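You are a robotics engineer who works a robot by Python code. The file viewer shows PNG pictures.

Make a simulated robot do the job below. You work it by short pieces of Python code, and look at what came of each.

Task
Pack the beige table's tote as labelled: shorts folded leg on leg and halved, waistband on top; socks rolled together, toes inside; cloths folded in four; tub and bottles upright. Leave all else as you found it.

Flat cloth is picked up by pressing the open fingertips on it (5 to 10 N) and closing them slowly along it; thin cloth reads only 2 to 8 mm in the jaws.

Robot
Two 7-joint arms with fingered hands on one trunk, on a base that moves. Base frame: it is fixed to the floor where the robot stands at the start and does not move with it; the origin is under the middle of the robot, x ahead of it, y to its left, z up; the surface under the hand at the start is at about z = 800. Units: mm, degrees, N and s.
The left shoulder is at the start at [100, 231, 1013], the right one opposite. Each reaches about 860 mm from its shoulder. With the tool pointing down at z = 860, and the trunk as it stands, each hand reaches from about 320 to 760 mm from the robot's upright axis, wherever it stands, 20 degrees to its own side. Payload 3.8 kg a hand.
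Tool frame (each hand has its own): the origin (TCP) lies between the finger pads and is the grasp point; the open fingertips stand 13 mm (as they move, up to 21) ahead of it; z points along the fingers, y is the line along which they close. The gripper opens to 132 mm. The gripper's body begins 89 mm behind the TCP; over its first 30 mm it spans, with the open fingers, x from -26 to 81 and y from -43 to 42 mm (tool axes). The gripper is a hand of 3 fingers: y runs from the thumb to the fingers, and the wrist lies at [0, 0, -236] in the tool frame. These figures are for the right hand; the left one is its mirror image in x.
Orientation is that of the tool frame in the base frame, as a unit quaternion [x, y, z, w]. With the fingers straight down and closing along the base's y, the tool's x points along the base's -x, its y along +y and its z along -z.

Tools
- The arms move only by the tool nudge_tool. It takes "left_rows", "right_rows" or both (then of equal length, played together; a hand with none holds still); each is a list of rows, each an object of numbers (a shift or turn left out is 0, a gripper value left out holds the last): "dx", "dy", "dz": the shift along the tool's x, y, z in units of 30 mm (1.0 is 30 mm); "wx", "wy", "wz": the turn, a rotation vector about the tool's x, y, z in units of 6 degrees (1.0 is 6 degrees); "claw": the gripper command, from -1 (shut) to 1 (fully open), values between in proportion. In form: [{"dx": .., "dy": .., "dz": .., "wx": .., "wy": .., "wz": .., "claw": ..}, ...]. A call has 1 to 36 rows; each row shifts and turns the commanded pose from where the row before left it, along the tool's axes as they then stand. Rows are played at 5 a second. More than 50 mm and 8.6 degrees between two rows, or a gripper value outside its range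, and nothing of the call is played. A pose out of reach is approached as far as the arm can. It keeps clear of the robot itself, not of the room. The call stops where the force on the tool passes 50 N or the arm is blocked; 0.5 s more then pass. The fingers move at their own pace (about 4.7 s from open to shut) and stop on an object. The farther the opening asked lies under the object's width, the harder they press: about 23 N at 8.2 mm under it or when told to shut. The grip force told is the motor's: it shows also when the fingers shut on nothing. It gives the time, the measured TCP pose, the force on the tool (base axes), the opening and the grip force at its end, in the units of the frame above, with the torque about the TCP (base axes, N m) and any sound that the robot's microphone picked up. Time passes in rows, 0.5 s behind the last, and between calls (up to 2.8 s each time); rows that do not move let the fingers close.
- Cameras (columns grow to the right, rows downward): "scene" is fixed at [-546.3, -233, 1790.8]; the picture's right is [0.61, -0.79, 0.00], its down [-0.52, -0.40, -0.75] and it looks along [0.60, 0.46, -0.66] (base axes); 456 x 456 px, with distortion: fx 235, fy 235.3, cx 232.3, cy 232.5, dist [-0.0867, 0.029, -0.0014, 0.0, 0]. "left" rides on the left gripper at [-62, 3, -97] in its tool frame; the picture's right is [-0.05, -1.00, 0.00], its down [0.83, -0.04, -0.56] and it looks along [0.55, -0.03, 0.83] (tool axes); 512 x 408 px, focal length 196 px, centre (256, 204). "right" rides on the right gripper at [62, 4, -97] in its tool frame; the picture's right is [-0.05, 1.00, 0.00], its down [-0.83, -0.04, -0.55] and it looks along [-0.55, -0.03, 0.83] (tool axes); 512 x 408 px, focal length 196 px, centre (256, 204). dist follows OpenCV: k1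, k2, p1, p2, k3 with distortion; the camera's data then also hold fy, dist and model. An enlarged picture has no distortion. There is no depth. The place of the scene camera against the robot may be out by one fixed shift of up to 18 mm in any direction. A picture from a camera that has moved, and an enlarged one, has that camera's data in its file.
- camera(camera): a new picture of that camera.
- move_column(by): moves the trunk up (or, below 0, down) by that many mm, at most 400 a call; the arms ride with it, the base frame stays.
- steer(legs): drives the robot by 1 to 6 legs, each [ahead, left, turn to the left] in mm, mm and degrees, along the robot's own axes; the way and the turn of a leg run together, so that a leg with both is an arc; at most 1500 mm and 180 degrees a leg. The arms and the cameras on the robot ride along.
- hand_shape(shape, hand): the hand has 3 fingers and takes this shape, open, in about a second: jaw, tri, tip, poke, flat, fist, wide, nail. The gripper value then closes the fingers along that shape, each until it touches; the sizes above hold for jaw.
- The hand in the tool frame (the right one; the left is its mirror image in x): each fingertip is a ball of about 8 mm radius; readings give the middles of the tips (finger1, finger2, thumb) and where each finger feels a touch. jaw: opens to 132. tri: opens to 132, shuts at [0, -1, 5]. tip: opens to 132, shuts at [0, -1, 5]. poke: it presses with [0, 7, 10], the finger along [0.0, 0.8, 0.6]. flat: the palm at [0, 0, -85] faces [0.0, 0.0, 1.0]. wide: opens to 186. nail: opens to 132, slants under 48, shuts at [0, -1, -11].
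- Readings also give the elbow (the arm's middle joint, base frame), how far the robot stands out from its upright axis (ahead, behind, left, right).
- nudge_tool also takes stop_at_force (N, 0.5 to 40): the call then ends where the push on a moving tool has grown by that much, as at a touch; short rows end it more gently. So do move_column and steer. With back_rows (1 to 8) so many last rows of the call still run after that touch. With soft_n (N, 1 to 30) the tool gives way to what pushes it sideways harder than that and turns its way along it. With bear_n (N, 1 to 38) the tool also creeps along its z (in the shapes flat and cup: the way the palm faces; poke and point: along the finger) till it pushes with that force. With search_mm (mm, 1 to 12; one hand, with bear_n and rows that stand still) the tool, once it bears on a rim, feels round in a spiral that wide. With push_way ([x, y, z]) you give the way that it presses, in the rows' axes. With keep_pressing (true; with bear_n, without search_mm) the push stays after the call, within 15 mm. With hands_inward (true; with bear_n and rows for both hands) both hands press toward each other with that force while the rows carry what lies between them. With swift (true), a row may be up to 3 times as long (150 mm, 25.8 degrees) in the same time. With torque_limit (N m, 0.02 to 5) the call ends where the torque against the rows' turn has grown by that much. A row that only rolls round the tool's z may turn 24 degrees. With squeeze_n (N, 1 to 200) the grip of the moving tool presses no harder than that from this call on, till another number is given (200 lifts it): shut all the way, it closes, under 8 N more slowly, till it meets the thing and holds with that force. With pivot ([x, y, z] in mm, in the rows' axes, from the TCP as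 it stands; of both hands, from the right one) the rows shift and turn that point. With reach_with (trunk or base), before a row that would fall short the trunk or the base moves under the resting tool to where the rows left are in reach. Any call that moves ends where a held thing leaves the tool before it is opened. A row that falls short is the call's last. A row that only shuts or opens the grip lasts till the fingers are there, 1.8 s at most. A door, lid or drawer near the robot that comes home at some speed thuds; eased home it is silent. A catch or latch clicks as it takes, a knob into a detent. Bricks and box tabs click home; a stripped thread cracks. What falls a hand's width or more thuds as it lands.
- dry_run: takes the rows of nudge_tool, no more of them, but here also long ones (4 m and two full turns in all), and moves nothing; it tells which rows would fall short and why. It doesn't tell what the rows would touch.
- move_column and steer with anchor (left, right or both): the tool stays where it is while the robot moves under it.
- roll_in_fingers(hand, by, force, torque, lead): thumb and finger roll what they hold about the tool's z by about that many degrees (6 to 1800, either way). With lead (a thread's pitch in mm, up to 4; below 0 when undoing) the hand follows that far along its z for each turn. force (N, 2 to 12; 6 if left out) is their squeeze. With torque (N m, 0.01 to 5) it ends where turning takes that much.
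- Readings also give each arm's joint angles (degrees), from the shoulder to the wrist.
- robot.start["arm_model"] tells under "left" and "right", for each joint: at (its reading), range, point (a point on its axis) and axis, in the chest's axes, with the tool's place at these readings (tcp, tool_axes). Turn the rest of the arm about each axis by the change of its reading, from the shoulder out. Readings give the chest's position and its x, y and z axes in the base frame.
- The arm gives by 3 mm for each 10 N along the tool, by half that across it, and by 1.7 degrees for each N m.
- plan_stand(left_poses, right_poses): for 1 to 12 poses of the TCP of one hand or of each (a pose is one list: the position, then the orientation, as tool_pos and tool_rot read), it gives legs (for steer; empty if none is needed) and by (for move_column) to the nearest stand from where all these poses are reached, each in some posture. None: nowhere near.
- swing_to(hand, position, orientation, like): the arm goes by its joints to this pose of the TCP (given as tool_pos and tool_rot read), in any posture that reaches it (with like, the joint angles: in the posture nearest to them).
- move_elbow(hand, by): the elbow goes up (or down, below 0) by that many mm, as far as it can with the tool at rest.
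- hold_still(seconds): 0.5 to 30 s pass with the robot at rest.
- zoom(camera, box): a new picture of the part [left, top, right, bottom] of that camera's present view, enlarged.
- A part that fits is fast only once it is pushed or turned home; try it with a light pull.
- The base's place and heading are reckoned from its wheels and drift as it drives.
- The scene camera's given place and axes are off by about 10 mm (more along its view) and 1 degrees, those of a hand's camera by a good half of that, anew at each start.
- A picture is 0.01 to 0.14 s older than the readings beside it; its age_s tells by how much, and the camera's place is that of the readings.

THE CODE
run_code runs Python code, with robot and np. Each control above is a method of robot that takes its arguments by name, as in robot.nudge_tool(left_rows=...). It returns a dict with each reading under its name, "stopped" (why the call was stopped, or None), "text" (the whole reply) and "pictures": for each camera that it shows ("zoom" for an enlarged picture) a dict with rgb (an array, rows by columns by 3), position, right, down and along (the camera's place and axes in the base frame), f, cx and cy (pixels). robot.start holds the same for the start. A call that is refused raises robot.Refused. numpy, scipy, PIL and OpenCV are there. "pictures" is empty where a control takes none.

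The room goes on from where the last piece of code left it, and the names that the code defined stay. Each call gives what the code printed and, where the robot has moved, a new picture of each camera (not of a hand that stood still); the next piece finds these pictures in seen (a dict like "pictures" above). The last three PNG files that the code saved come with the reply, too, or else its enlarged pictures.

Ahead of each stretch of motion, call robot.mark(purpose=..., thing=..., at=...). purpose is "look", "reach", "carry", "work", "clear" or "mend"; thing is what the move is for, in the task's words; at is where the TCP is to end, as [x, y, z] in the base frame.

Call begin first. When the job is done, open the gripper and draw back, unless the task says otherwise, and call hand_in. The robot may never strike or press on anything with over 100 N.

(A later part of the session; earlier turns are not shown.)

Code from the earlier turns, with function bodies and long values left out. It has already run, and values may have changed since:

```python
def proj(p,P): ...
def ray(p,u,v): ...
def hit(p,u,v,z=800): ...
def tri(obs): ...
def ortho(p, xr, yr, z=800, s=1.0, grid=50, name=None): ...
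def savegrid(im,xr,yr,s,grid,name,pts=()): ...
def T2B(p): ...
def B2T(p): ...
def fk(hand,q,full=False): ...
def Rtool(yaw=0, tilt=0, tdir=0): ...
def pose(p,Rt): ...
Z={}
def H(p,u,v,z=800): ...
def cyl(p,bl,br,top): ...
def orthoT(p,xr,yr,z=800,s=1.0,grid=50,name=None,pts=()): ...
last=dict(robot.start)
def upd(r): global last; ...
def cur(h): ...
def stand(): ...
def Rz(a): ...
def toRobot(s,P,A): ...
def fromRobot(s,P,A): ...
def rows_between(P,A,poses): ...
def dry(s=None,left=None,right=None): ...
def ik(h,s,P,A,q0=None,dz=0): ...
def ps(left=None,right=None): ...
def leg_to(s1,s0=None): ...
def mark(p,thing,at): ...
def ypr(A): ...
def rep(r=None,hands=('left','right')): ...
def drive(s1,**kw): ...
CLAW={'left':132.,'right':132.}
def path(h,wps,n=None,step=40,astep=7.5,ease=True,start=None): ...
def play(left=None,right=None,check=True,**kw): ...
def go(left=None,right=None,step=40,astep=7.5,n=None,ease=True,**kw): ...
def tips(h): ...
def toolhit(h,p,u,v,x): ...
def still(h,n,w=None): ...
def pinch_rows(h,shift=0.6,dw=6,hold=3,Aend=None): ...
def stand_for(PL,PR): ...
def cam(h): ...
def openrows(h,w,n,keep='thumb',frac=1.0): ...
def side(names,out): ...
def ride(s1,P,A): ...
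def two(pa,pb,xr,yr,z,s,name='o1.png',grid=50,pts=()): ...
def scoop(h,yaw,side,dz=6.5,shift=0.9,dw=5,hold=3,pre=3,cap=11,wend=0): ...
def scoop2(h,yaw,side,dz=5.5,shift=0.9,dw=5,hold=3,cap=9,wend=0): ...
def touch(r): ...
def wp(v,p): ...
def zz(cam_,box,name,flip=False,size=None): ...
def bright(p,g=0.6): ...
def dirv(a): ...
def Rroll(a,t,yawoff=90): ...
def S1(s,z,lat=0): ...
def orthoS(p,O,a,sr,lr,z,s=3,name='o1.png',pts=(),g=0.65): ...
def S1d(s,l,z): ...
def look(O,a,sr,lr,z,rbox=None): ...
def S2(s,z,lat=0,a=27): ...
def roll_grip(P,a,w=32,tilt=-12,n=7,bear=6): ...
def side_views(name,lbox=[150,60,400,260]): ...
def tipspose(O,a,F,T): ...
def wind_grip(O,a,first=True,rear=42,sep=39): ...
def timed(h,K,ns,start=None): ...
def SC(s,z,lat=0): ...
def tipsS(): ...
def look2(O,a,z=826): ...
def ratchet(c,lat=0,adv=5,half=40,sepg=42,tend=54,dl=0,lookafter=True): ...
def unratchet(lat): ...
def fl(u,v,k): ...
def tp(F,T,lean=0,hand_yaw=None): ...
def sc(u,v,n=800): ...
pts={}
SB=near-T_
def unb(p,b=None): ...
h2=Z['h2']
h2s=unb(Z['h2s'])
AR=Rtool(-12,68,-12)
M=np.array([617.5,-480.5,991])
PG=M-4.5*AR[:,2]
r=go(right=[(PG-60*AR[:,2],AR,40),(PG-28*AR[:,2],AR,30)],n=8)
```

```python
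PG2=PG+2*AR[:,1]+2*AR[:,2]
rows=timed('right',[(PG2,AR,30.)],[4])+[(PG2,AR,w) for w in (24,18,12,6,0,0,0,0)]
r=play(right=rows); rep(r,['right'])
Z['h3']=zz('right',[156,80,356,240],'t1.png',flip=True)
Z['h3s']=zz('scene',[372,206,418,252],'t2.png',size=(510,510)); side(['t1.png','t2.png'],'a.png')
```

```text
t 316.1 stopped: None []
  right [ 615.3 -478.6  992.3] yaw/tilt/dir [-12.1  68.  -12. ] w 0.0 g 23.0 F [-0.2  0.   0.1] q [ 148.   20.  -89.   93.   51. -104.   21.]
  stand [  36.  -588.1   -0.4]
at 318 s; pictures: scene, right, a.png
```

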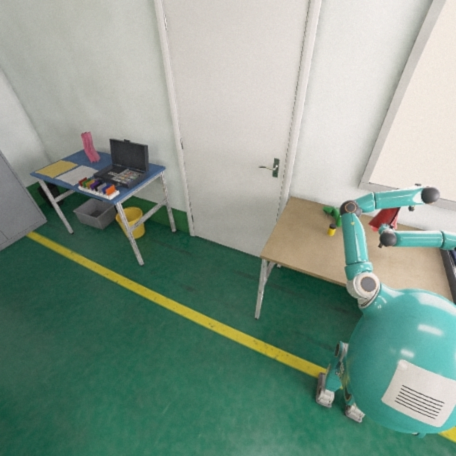

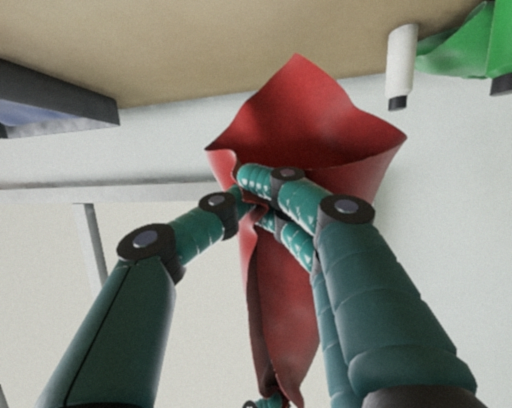

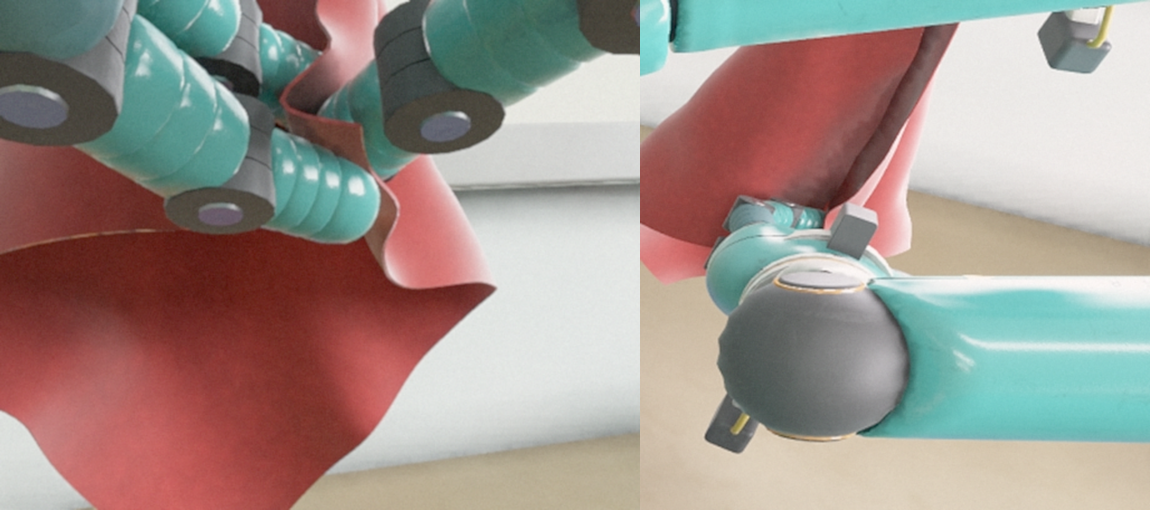

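```python
mark('work','cloths',[570,-680,1085])
PL0=cur('left')[0];PR0=cur('right')[0]
Lw=[];Rw=[]
for f,ang in ((0.3,22),(0.65,55),(1.0,90)):
    pl_=PL0+(np.array([570,-470,1085])-PL0)*f
    dvec=np.array([-35*(1-f),-np.sin(np.radians(ang))*206,-np.cos(np.radians(ang))*206])
    Lw.append((pl_,Rtool(188-8*f,62-24*f,8-8*f))); Rw.append((pl_+dvec,Rtool(-12+102*f,68-20*f,-12+12*f)))
r=go(left=Lw,right=Rw,n=18); rep(r)
zz('scene',[360,175,456,271],'a.png',size=(800,800))
```

```text
t 321.7 stopped: None []
  left [ 569.3 -469.9 1085.1] yaw/tilt/dir [-180.    38.1    0.3] w 4.4 g 22.9 F [ 0.2  0.2 -0.1] q [146.  67. -64. 110. -92. 102. 165.]
  right [ 570.6 -676.1 1085.2] yaw/tilt/dir [89.9 48.   0. ] w 0.0 g 22.9 F [-0.4  0.1 -0.5] q [154.  66. -76. 117.  82. -93. -96.]
  stand [  36.  -588.1   -0.4]
at 322 s; pictures: scene, right, left, a.png
```

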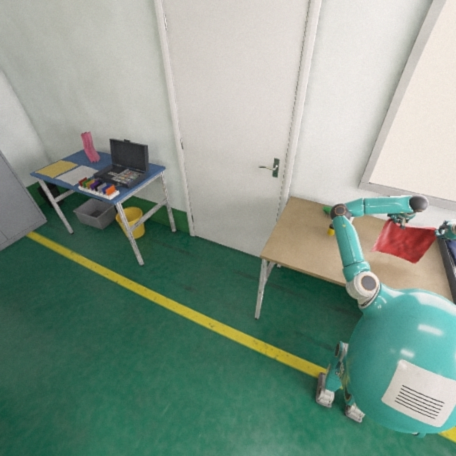

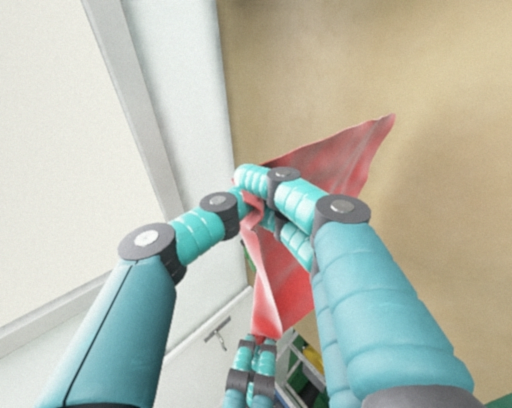

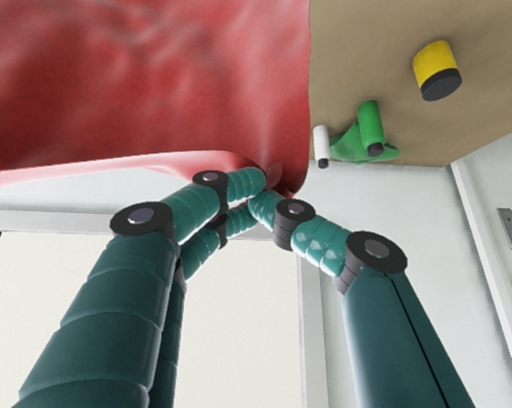

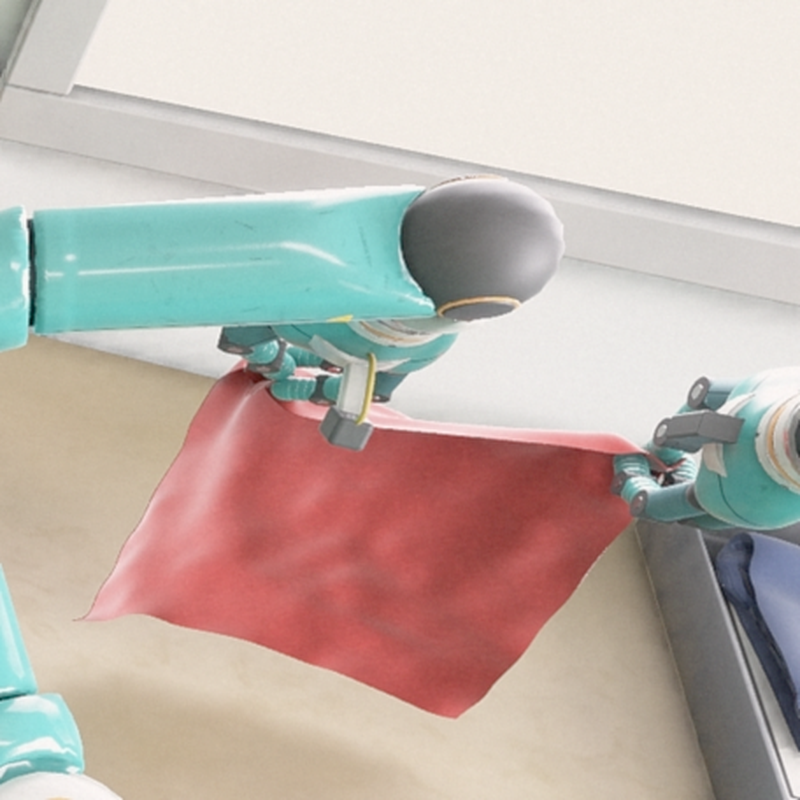

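```python
mark('work','cloths',[650,-676,925])
def both(u,z,tl,tr,vl=-470,vr=-678): return (np.array([u,vl,z],float),Rtool(180,tl,0)),(np.array([u,vr,z],float),Rtool(90,tr,0))
W=[both(505,1075,30,36),both(515,1040,30,36),both(575,985,30,38),both(655,920,30,40)]
r=go(left=[w[0] for w in W],right=[w[1] for w in W],step=20); rep(r)
zs_=zz('scene',[366,195,446,275],'a.png',size=(800,800))
pl=cam('left'); pr=cam('right')
two(pl,pr,(420,760),(-780,-380),805,1.55,grid=25)
orthoT(unb(zs_),(420,760),(-780,-380),z=805,s=2,grid=25,name='o2.png');
```

```text
t 326.1 stopped: None []
  left [ 654.8 -470.4  920.7] yaw/tilt/dir [-179.8   29.9   -0. ] w 4.4 g 22.5 F [ 0.2  0.  -0.2] q [136.  64. -83. 104. -99.  80. 162.]
  right [ 654.9 -677.4  919.8] yaw/tilt/dir [90.4 39.8  0.1] w 0.0 g 22.9 F [-0.5  0.2  0. ] q [136.  62. -85. 111.  69. -79. -98.]
  stand [  36.  -588.1   -0.4]
at 326 s; pictures: scene, right, left, a.png, o1.png, o2.png
```

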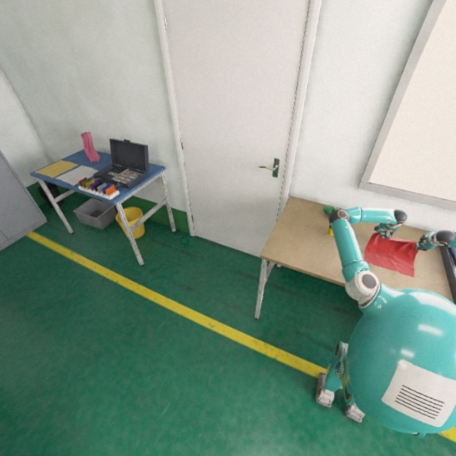

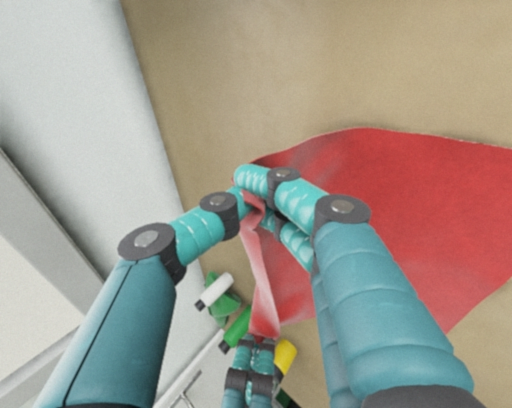

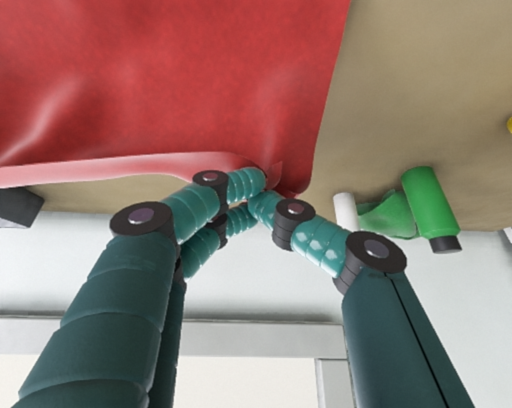

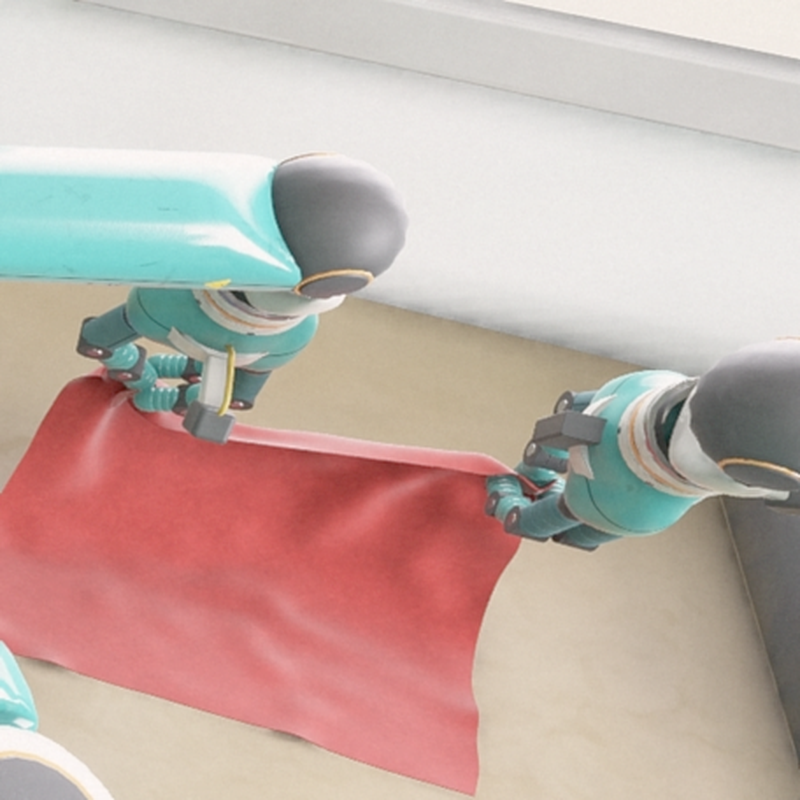

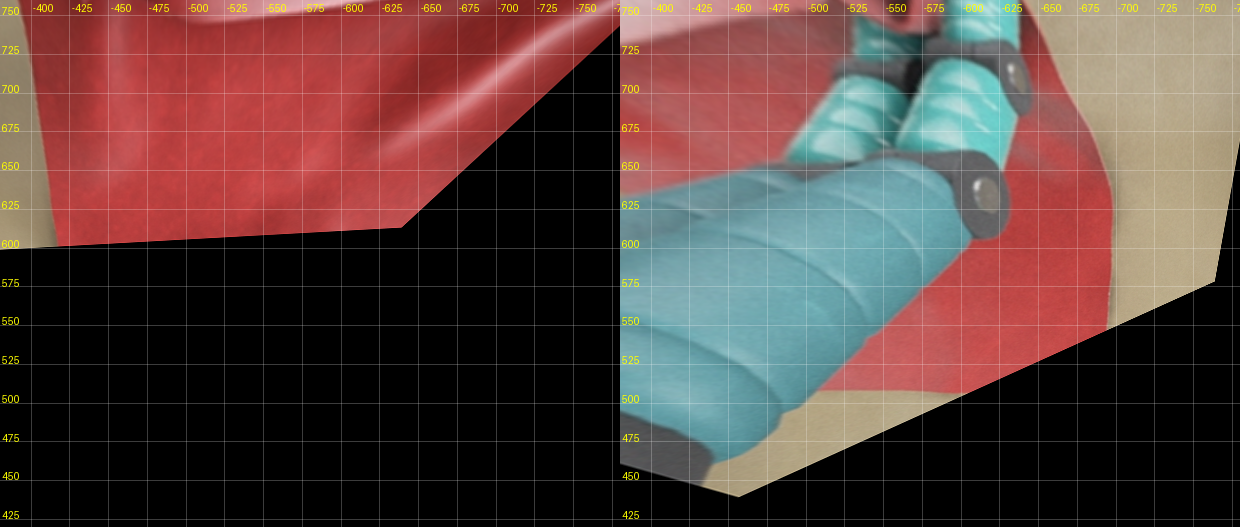

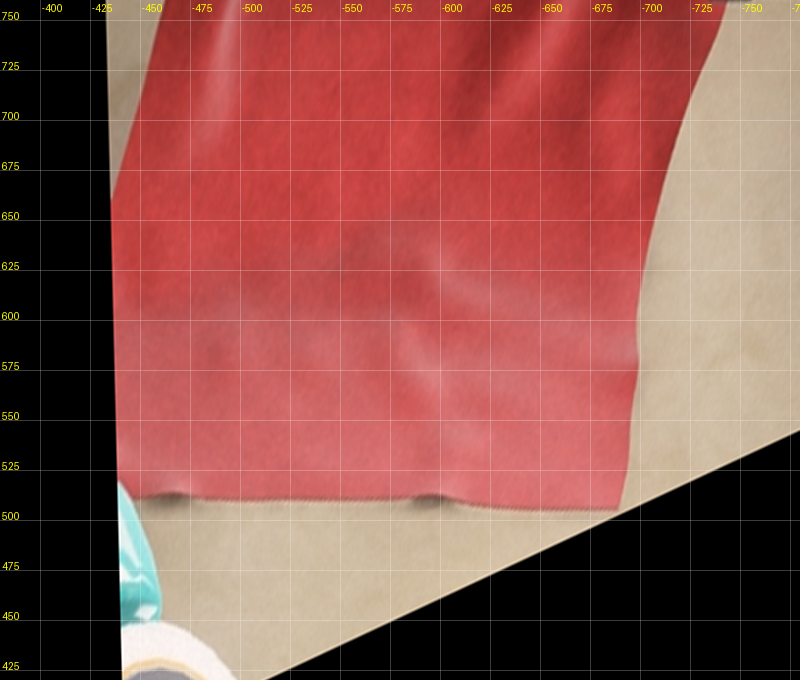

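```python
mark('work','cloths',[524,-675,832])
W=[both(612,912,28,42,-462,-677),both(560,878,26,45,-456,-676),both(528,845,24,46,-453,-675),both(522,831,22,46,-452,-675)]
Lw=[w[0] for w in W]; Lw[-1]=(np.array([520,-452,824.]),Lw[-1][1]); Lw[-2]=(np.array([526,-453,840.]),Lw[-2][1])
r=go(left=Lw,right=[w[1] for w in W],step=16); rep(r)
zs_=zz('scene',[356,215,436,295],'a.png',size=(800,800))
```

```text
t 329.4 stopped: None []
  left [ 520.1 -452.3  823.5] yaw/tilt/dir [180.   22.   -0.2] w 2.4 g 23.3 F [ 0.8 -2.5  0.5] q [  94.   58.  -41.  130. -112.  110.  172.]
  right [ 522.  -674.2  830. ] yaw/tilt/dir [89.8 46.1  0. ] w 0.0 g 22.7 F [-1.1  2.3 -0.4] q [130.  58. -92. 142.  49. -93. -64.]
  stand [  36.  -588.1   -0.4]
at 329 s; pictures: scene, right, left, a.png
```

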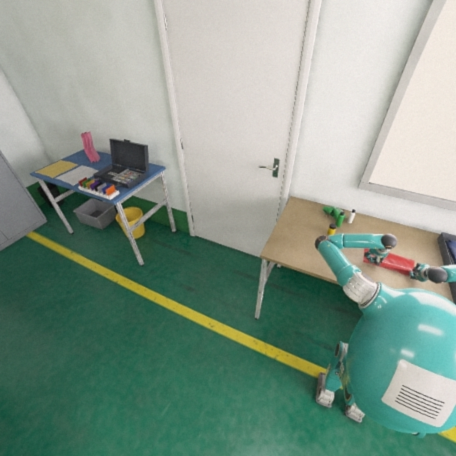

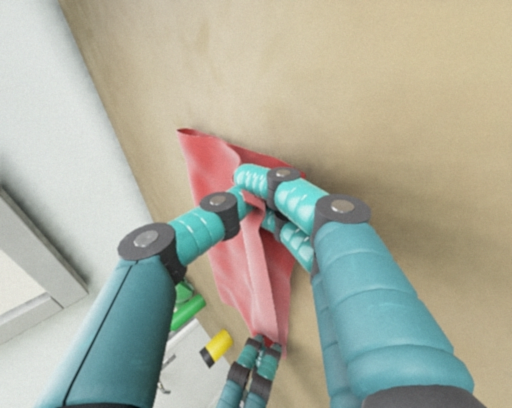

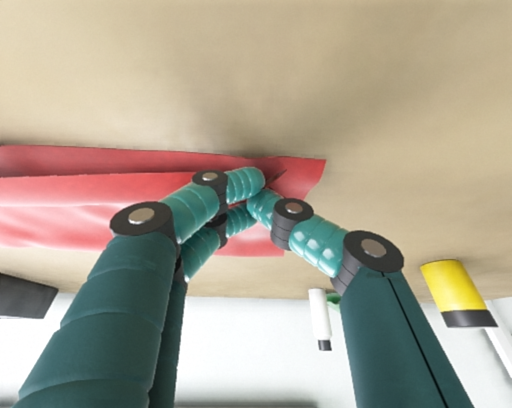

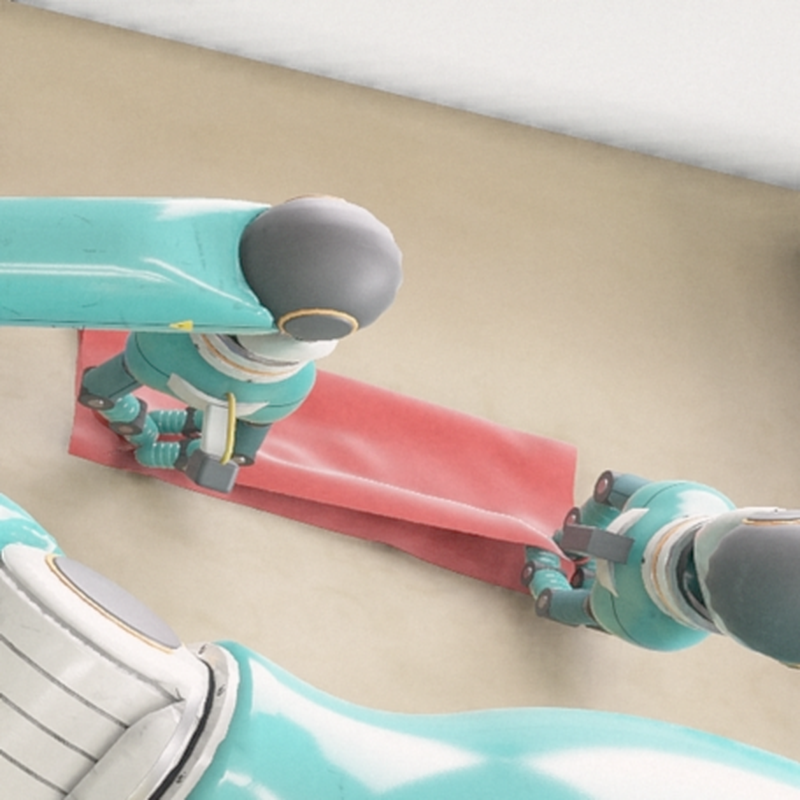

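```python
mark('clear','cloths',[530,-700,930])
CLAW['left']=CLAW['right']=2.
PL,AL=cur('left');PR,AR=cur('right')
oL=[(PL,AL,w) for w in (8,14,20,26)]; oR=[(PR-AR[:,1]*(w-2)/2,AR,w) for w in (8,14,20,26)]
CLAW['left']=CLAW['right']=26.
pL=path('left',[([505,-445,836],Rtool(176,16,0),30),([495,-425,880],Rtool(150,5,0),36),([545,-380,950],Rtool(100),44)],n=16,start=oL[-1][:2])
pR=path('right',[([508,-680,842],Rtool(88,36,0),30),([500,-690,885],Rtool(70,18,0),36),([550,-640,945],Rtool(5),44)],n=16,start=oR[-1][:2])
r=play(left=oL+pL,right=oR+pR); rep(r)
pl=cam('left'); pr=cam('right')
two(pl,pr,(450,700),(-730,-380),808,1.75,grid=25)
zs_=zz('scene',[356,215,436,295],'a.png',size=(800,800))
```

```text
t 333.9 stopped: None []
  left [ 544.8 -379.3  950.1] yaw/tilt/dir [100.1   0.1 133.9] w 40.6 g 0.0 F [0.1 0.2 0.1] q [129.  74. -66. 100. -72. 106.  70.]
  right [ 551.  -640.2  944.8] yaw/tilt/dir [4.9 0.  0. ] w 42.8 g 0.0 F [-0.2 -0.2 -0.3] q [142.  52. -81.  90. 113. -96. -25.]
  stand [  36.  -588.1   -0.4]
at 334 s; pictures: scene, right, left, o1.png, a.png
```

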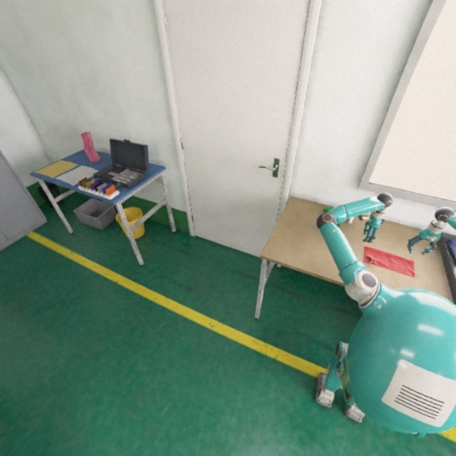

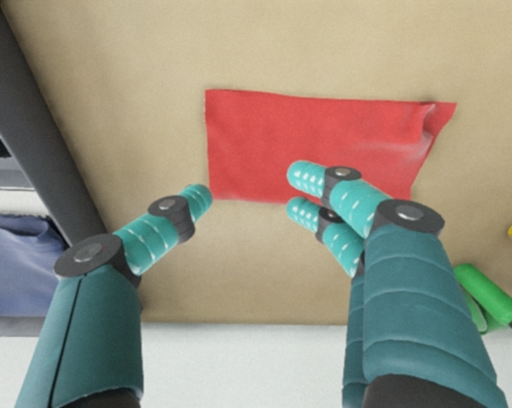

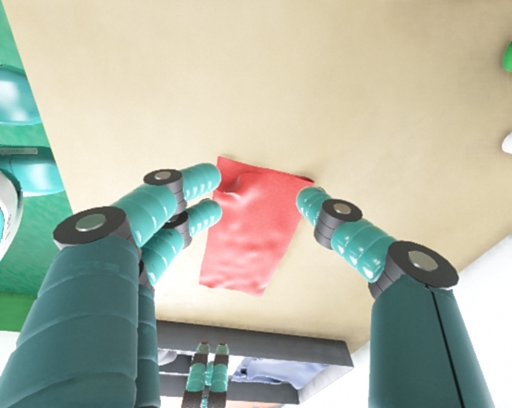

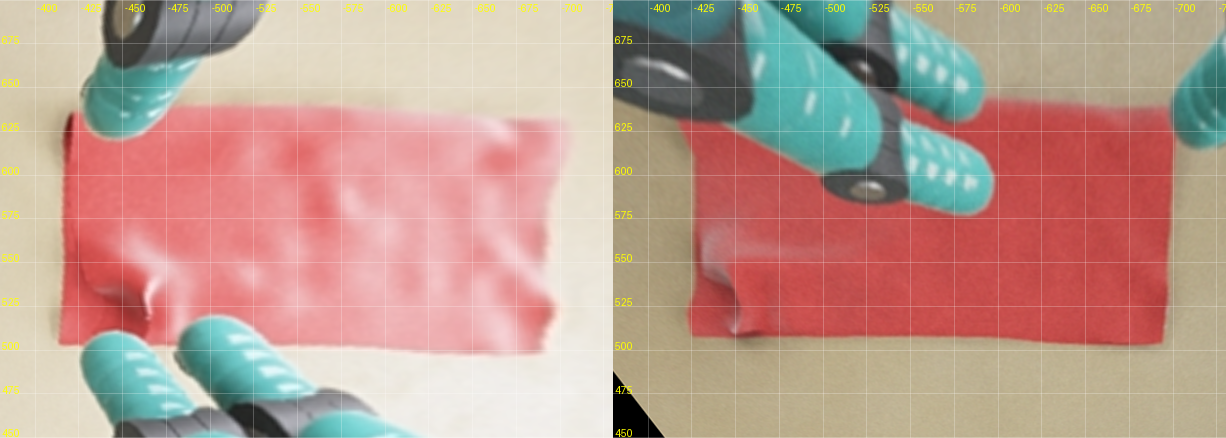

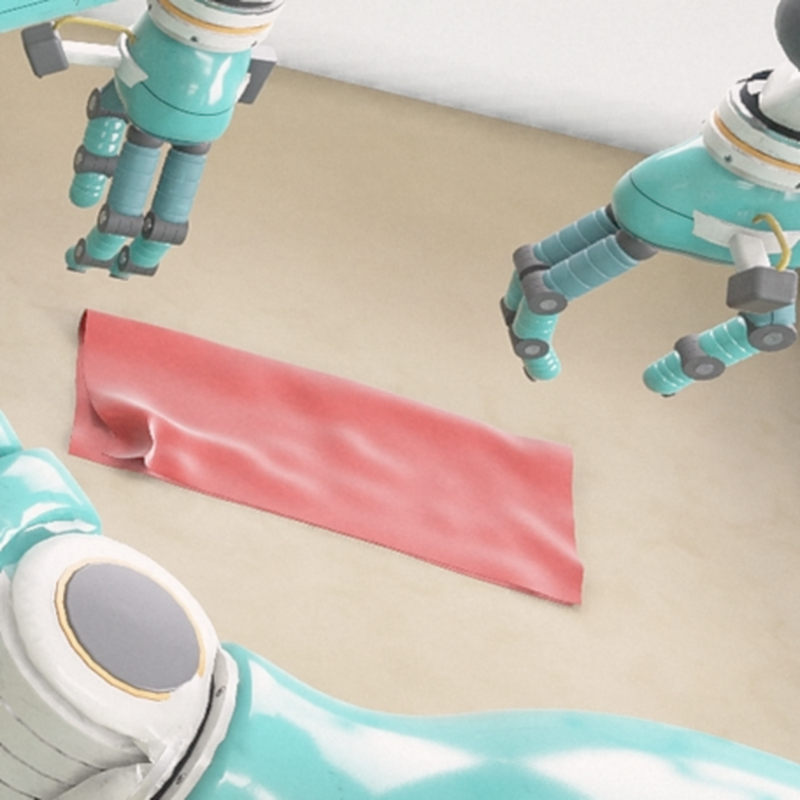

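```python
import inspect
pl=cam('left'); pr=cam('right'); ps=cam('scene')
two(pl,pr,(440,720),(-760,-360),806,2.0,grid=20)
```

```text
at 334 s; pictures: o1.png
```

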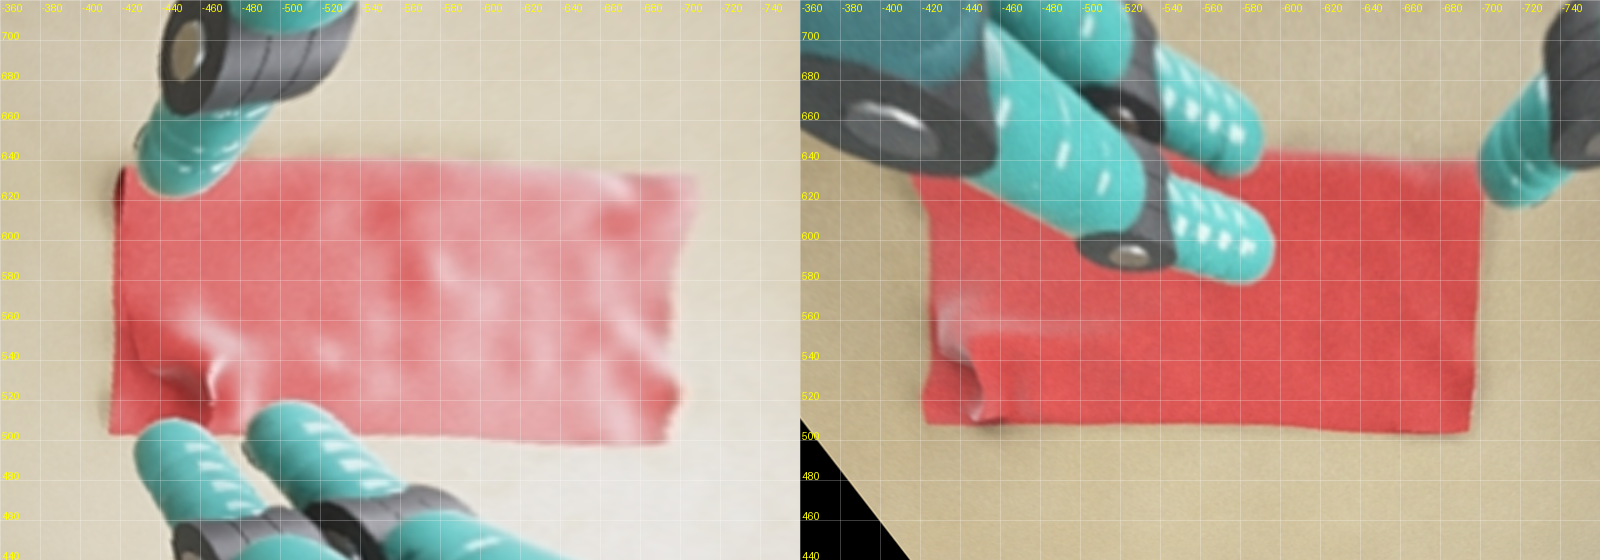

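```python
from PIL import Image
Image.fromarray(pl['rgb']).resize((1024,816)).save('a.png'); Image.fromarray(pr['rgb']).resize((1024,816)).save('b.png')
Image.fromarray(ps['rgb']).resize((912,912)).save('c.png')
```

```text
at 334 s; pictures: a.png, b.png, c.png
```

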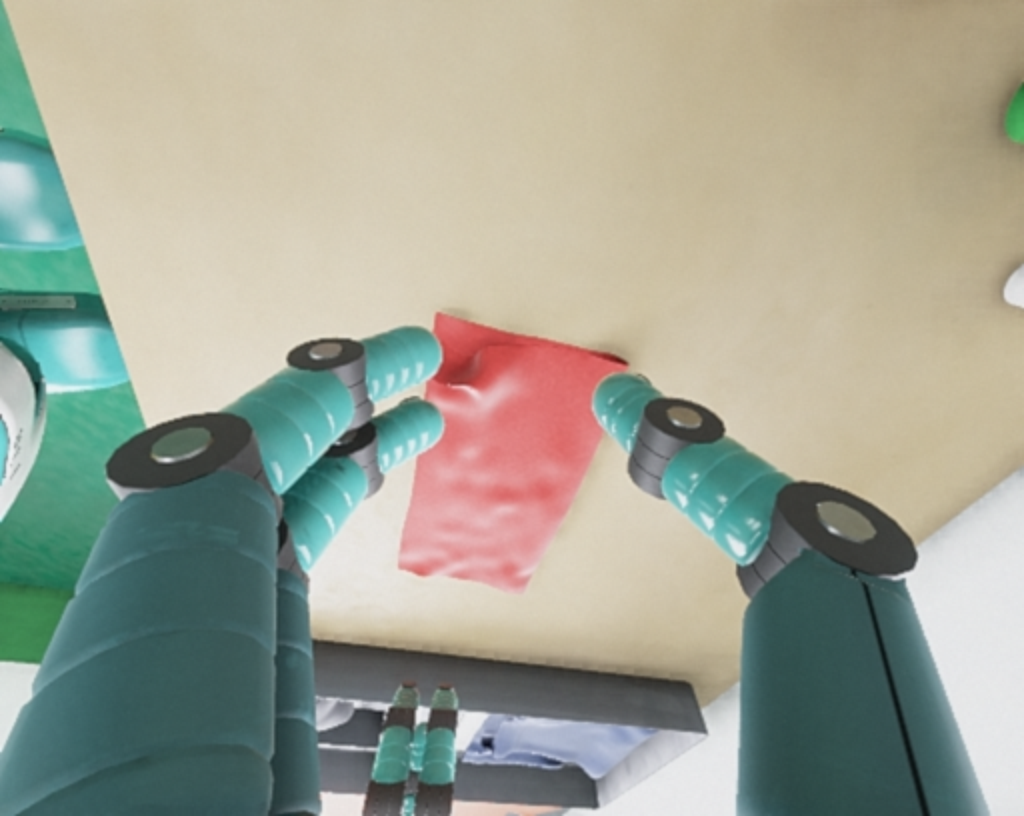

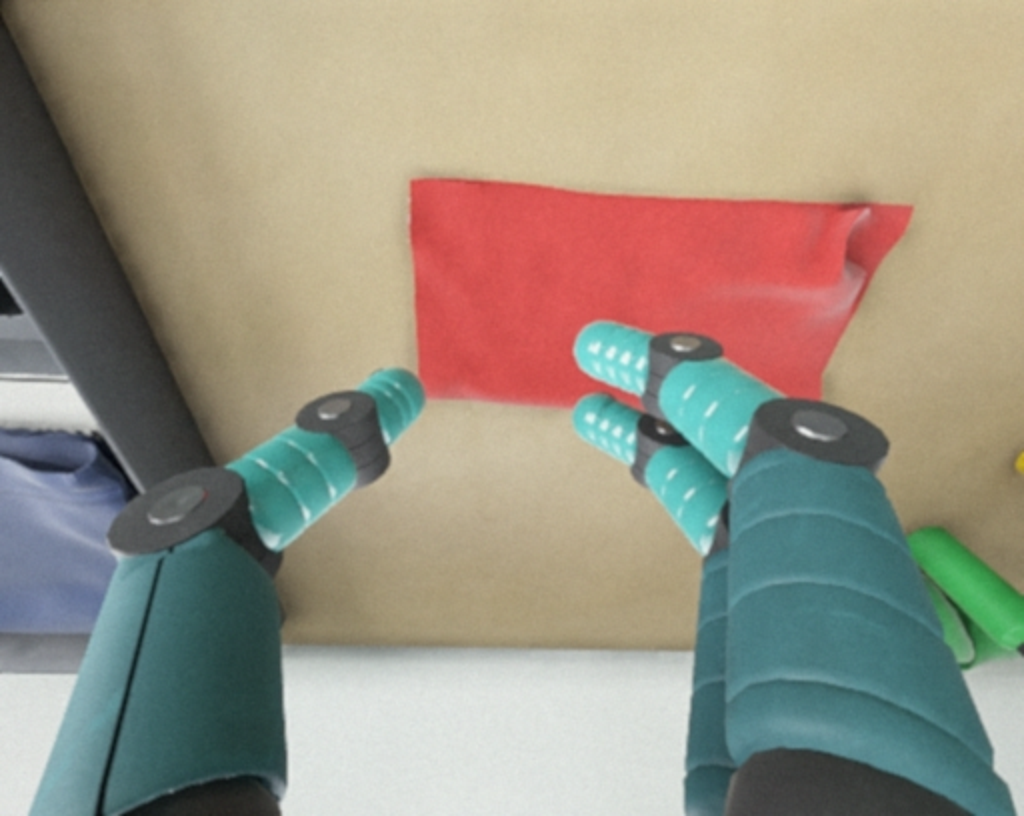

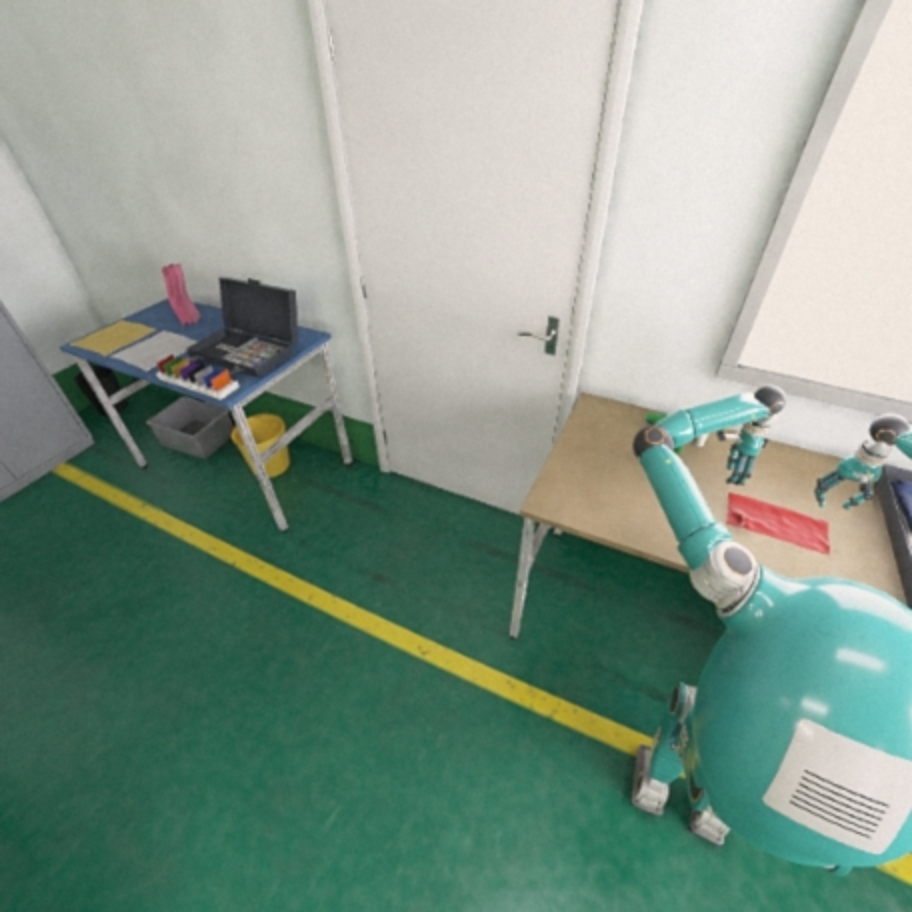

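```python
za=zz('left',[200,145,280,225],'a.png',size=(800,800))
zb=zz('right',[375,85,470,180],'b.png',flip=True,size=(800,800))
side(['a.png','b.png'],'c.png')
```

```text
at 334 s; pictures: c.png
```

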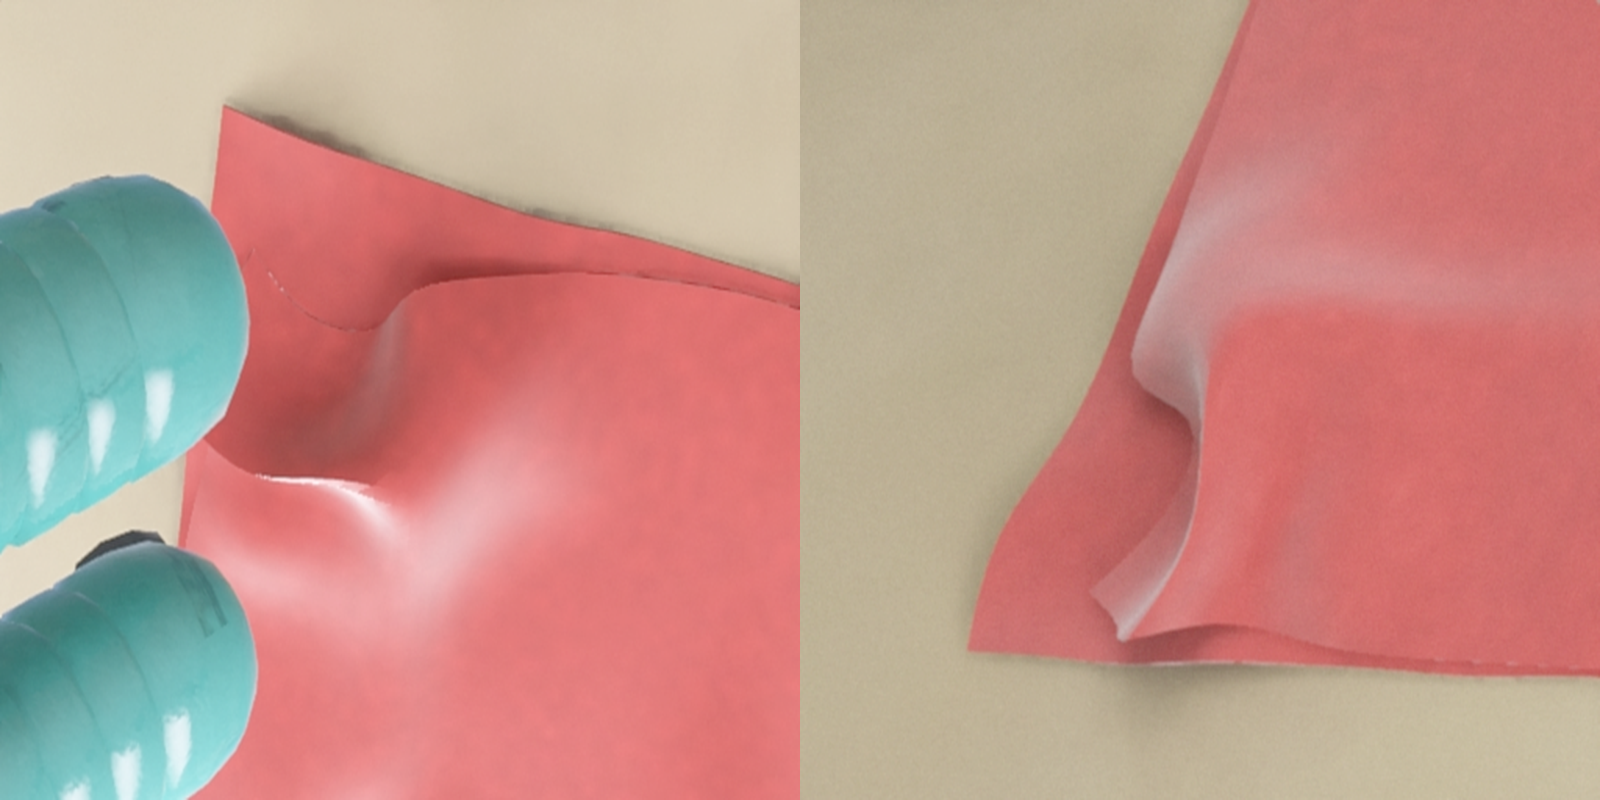

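```python
print(last['right_fingertips'],last['left_fingertips'],CLAW)
rep()
print(dry(None,right=[(np.array([575,-560,818.]),Rtool(0))]))
for s in [(58,-995,0),(45,-950,0),(40,-900,-10)]:
  for tl in (25,35,45):
    print(s,tl,dry(s,right=[(np.array([400,-1152,1000.]),Rtool(90)),(np.array([350,-1152,950.]),Rtool(90)),(np.array([455,-1152,835.]),Rtool(90,tl,180))])[:200])
```

```text
[[12.3, 28.8, 5.1], [-12.0, 29.5, 4.0], [-0.3, -31.2, 4.3]] [[-12.5, 28.6, 6.4], [12.0, 29.4, 6.8], [-0.9, -29.3, 4.9]] {'left': 44.0, 'right': 44.0}
  left [ 544.8 -379.3  950.1] yaw/tilt/dir [100.1   0.1 133.9] w 40.6 g 0.0 F [0.1 0.2 0.1] q [129.  74. -66. 100. -72. 106.  70.]
  right [ 551.  -640.2  944.8] yaw/tilt/dir [4.9 0.  0. ] w 42.8 g 0.0 F [-0.2 -0.2 -0.3] q [142.  52. -81.  90. 113. -96. -25.]
  stand [  36.  -588.1   -0.4]
every row is in reach
right fingertips at the last pose, as now bent (base frame): [[663.0, -399.0, 814.0], [686.0, -394.0, 814.0], [687.0, -455.0, 815.0]]
(58, -995, 0) 25 every row is in reach
right fingertips at the last pose, as now bent (base frame): [[556.0, -657.0, 843.0], [551.0, -633.0, 843.0], [607.0, -634.0, 819.0]]
(58, -995, 0) 35 every row is in reach
right fingertips at the last pose, as now bent (base frame): [[558.0, -656.0, 848.0], [553.0, -633.0, 848.0], [604.0, -634.0, 815.0]]
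(58, -995, 0) 45 every row is in reach
right fingertips at the last pose, as now bent (base frame): [[560.0, -656.0, 853.0], [555.0, -632.0, 853.0], [600.0, -635.0, 811.0]]
(45, -950, 0) 25 every row is in reach
right fingertips at the last pose, as now bent (base frame): [[578.0, -698.0, 844.0], [573.0, -675.0, 844.0], [629.0, -675.0, 819.0]]
(45, -950, 0) 35 every row is in reach
right fingertips at the last pose, as now bent (base frame): [[580.0, -698.0, 848.0], [575.0, -674.0, 848.0], [626.0, -676.0, 815.0]]
(45, -950, 0) 45 every row is in reach
right fingertips at the last pose, as now bent (base frame): [[582.0, -697.0, 853.0], [577.0, -674.0, 853.0], [622.0, -677.0, 811.0]]
(40, -900, -10) 25 every row is in reach
right fingertips at the last pose, as now bent (base frame): [[617.0, -668.0, 844.0], [608.0, -646.0, 844.0], [664.0, -636.0, 819.0]]
(40, -900, -10) 35 every row is in reach
right fingertips at the last pose, as now bent (base frame): [[619.0, -667.0, 848.0], [610.0, -645.0, 848.0], [661.0, -638.0, 815.0]]
(40, -900, -10) 45 every row is in reach
right fingertips at the last pose, as now bent (base frame): [[621.0, -666.0, 853.0], [612.0, -644.0, 853.0], [657.0, -639.0, 811.0]]
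at 334 s; pictures: scene
```

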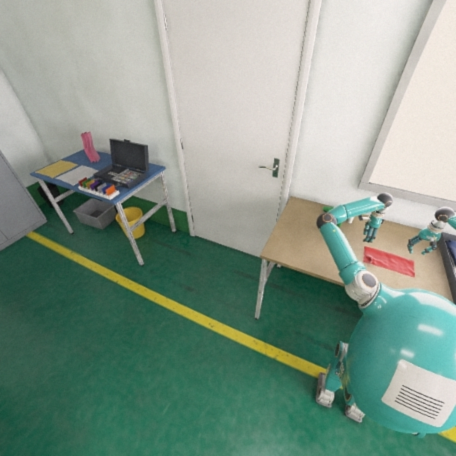

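```python
mark('reach','red cloth',(575,-560,818))
r=go(right=[((572,-572,875),Rtool(0),46),((575,-560,840),Rtool(-0.8),46),((575,-560,822),Rtool(-0.8),46)],step=32)
rep(r,('right',))
r=play(right=still('right',5,46)+pinch_rows('right',shift=0,dw=4.5,hold=4),bear_n=7.5)
rep(r,('right',)); print(touch(r))
pl=cam('left'); pr=cam('right')
za=zz('left',[170,130,350,310],'a.png',size=(800,800))
zb=zz('right',[146,90,366,310],'b.png',flip=True,size=(800,800))
side(['a.png','b.png'],'c.png')
```

```text
t 335.9 stopped: None []
  right [ 574.4 -560.6  822.3] yaw/tilt/dir [  -0.6    0.4 -114.9] w 45.2 g 0.1 F [-0.4 -0.3  0. ] q [134.  37. -87.  81. 105. -85. -18.]
  stand [  36.  -588.1   -0.4]
t 342.2 stopped: None []
  right [ 574.2 -560.   813.8] yaw/tilt/dir [ -0.6   0.4 -24.9] w 7.2 g 23.0 F [-0.3 -1.2  7.9] q [133.  37. -87.  82. 104. -84. -17.]
  stand [  36.  -588.1   -0.4]
['left_mean force: [0.08, -0.06, -0.02]', 'right_mean force: [-0.15, -0.34, 6.63]']
None
at 342 s; pictures: scene, right, c.png
```

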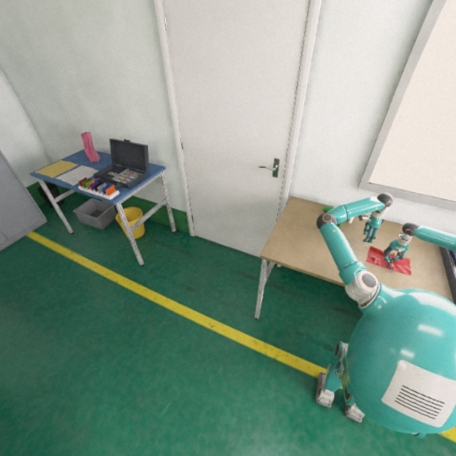

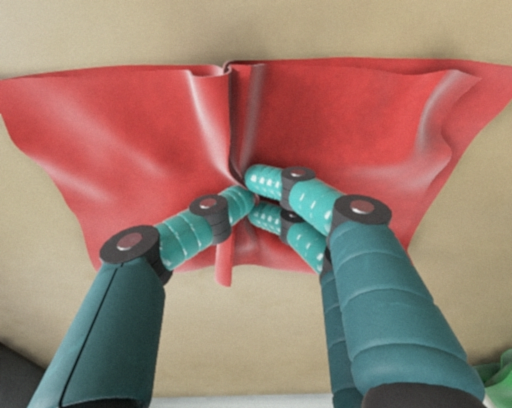

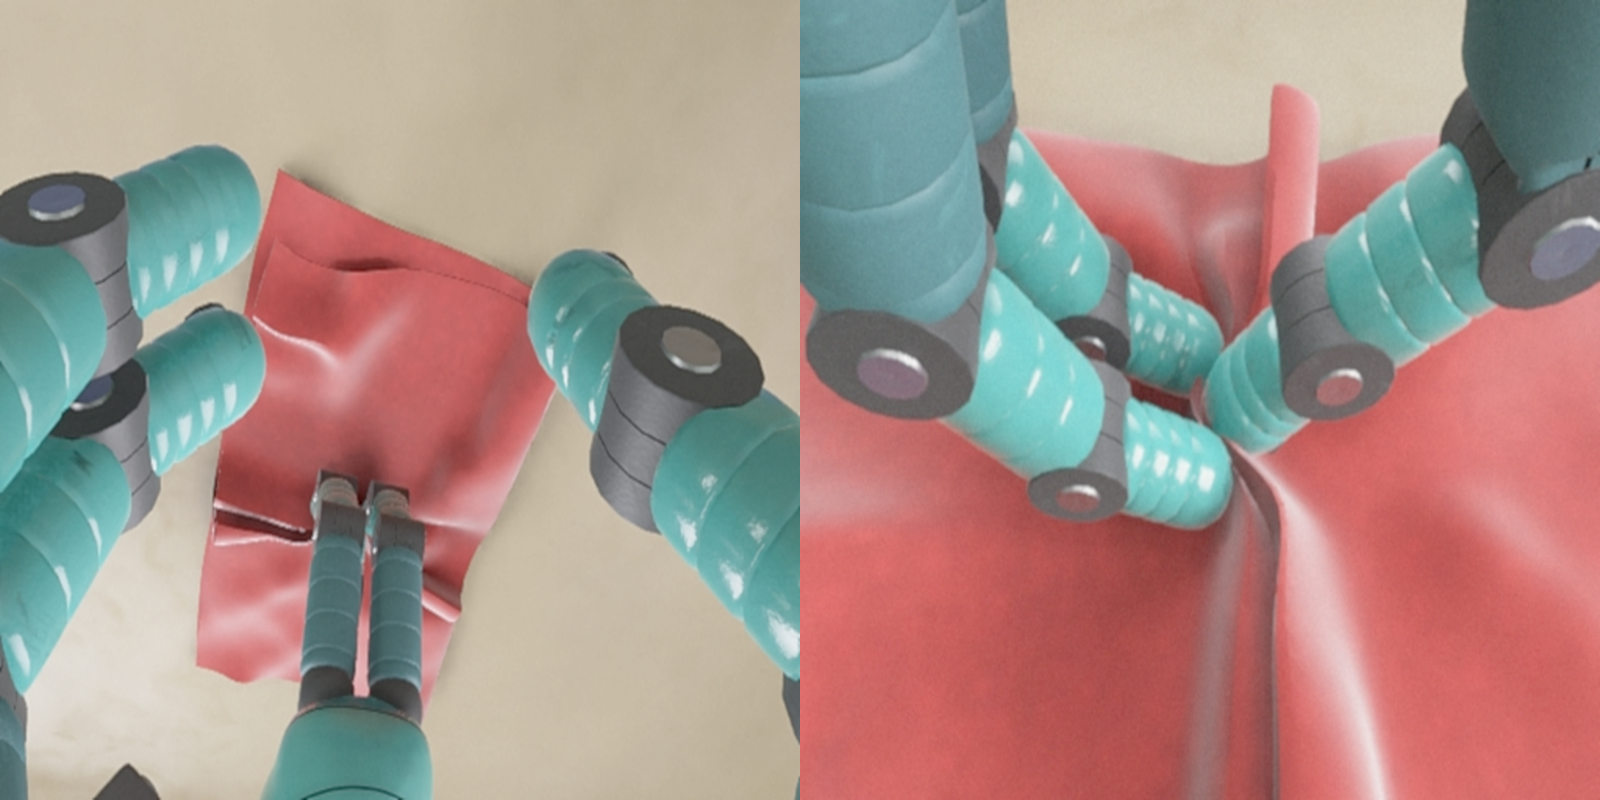

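```python
mark('work','red cloth',(565,-570,1010))
P,A=cur('right')
r=play(right=timed('right',[(P+[0,0,12],A,0),(P+[0,0,80],A,0),(np.array([568,-566,985.]),Rtool(8),0),(np.array([560,-575,1010.]),Rtool(15),0)],[2,4,4,2]))
rep(r,('right',))
pl=cam('left'); pr=cam('right'); ps=cam('scene')
za=zz('left',[150,200,358,408],'a.png',size=(800,800))
zb=zz('scene',[350,205,430,285],'b.png',size=(800,800))
side(['a.png','b.png'],'c.png')
```

```text
t 345.0 stopped: None []
  right [ 560.8 -575.5 1006.7] yaw/tilt/dir [ 14.8   0.3 117.8] w 6.8 g 23.5 F [-0.4 -0.2 -0.3] q [ 148.   39.  -78.   70.  114. -104.  -38.]
  stand [  36.  -588.1   -0.4]
at 346 s; pictures: scene, right, c.png
```

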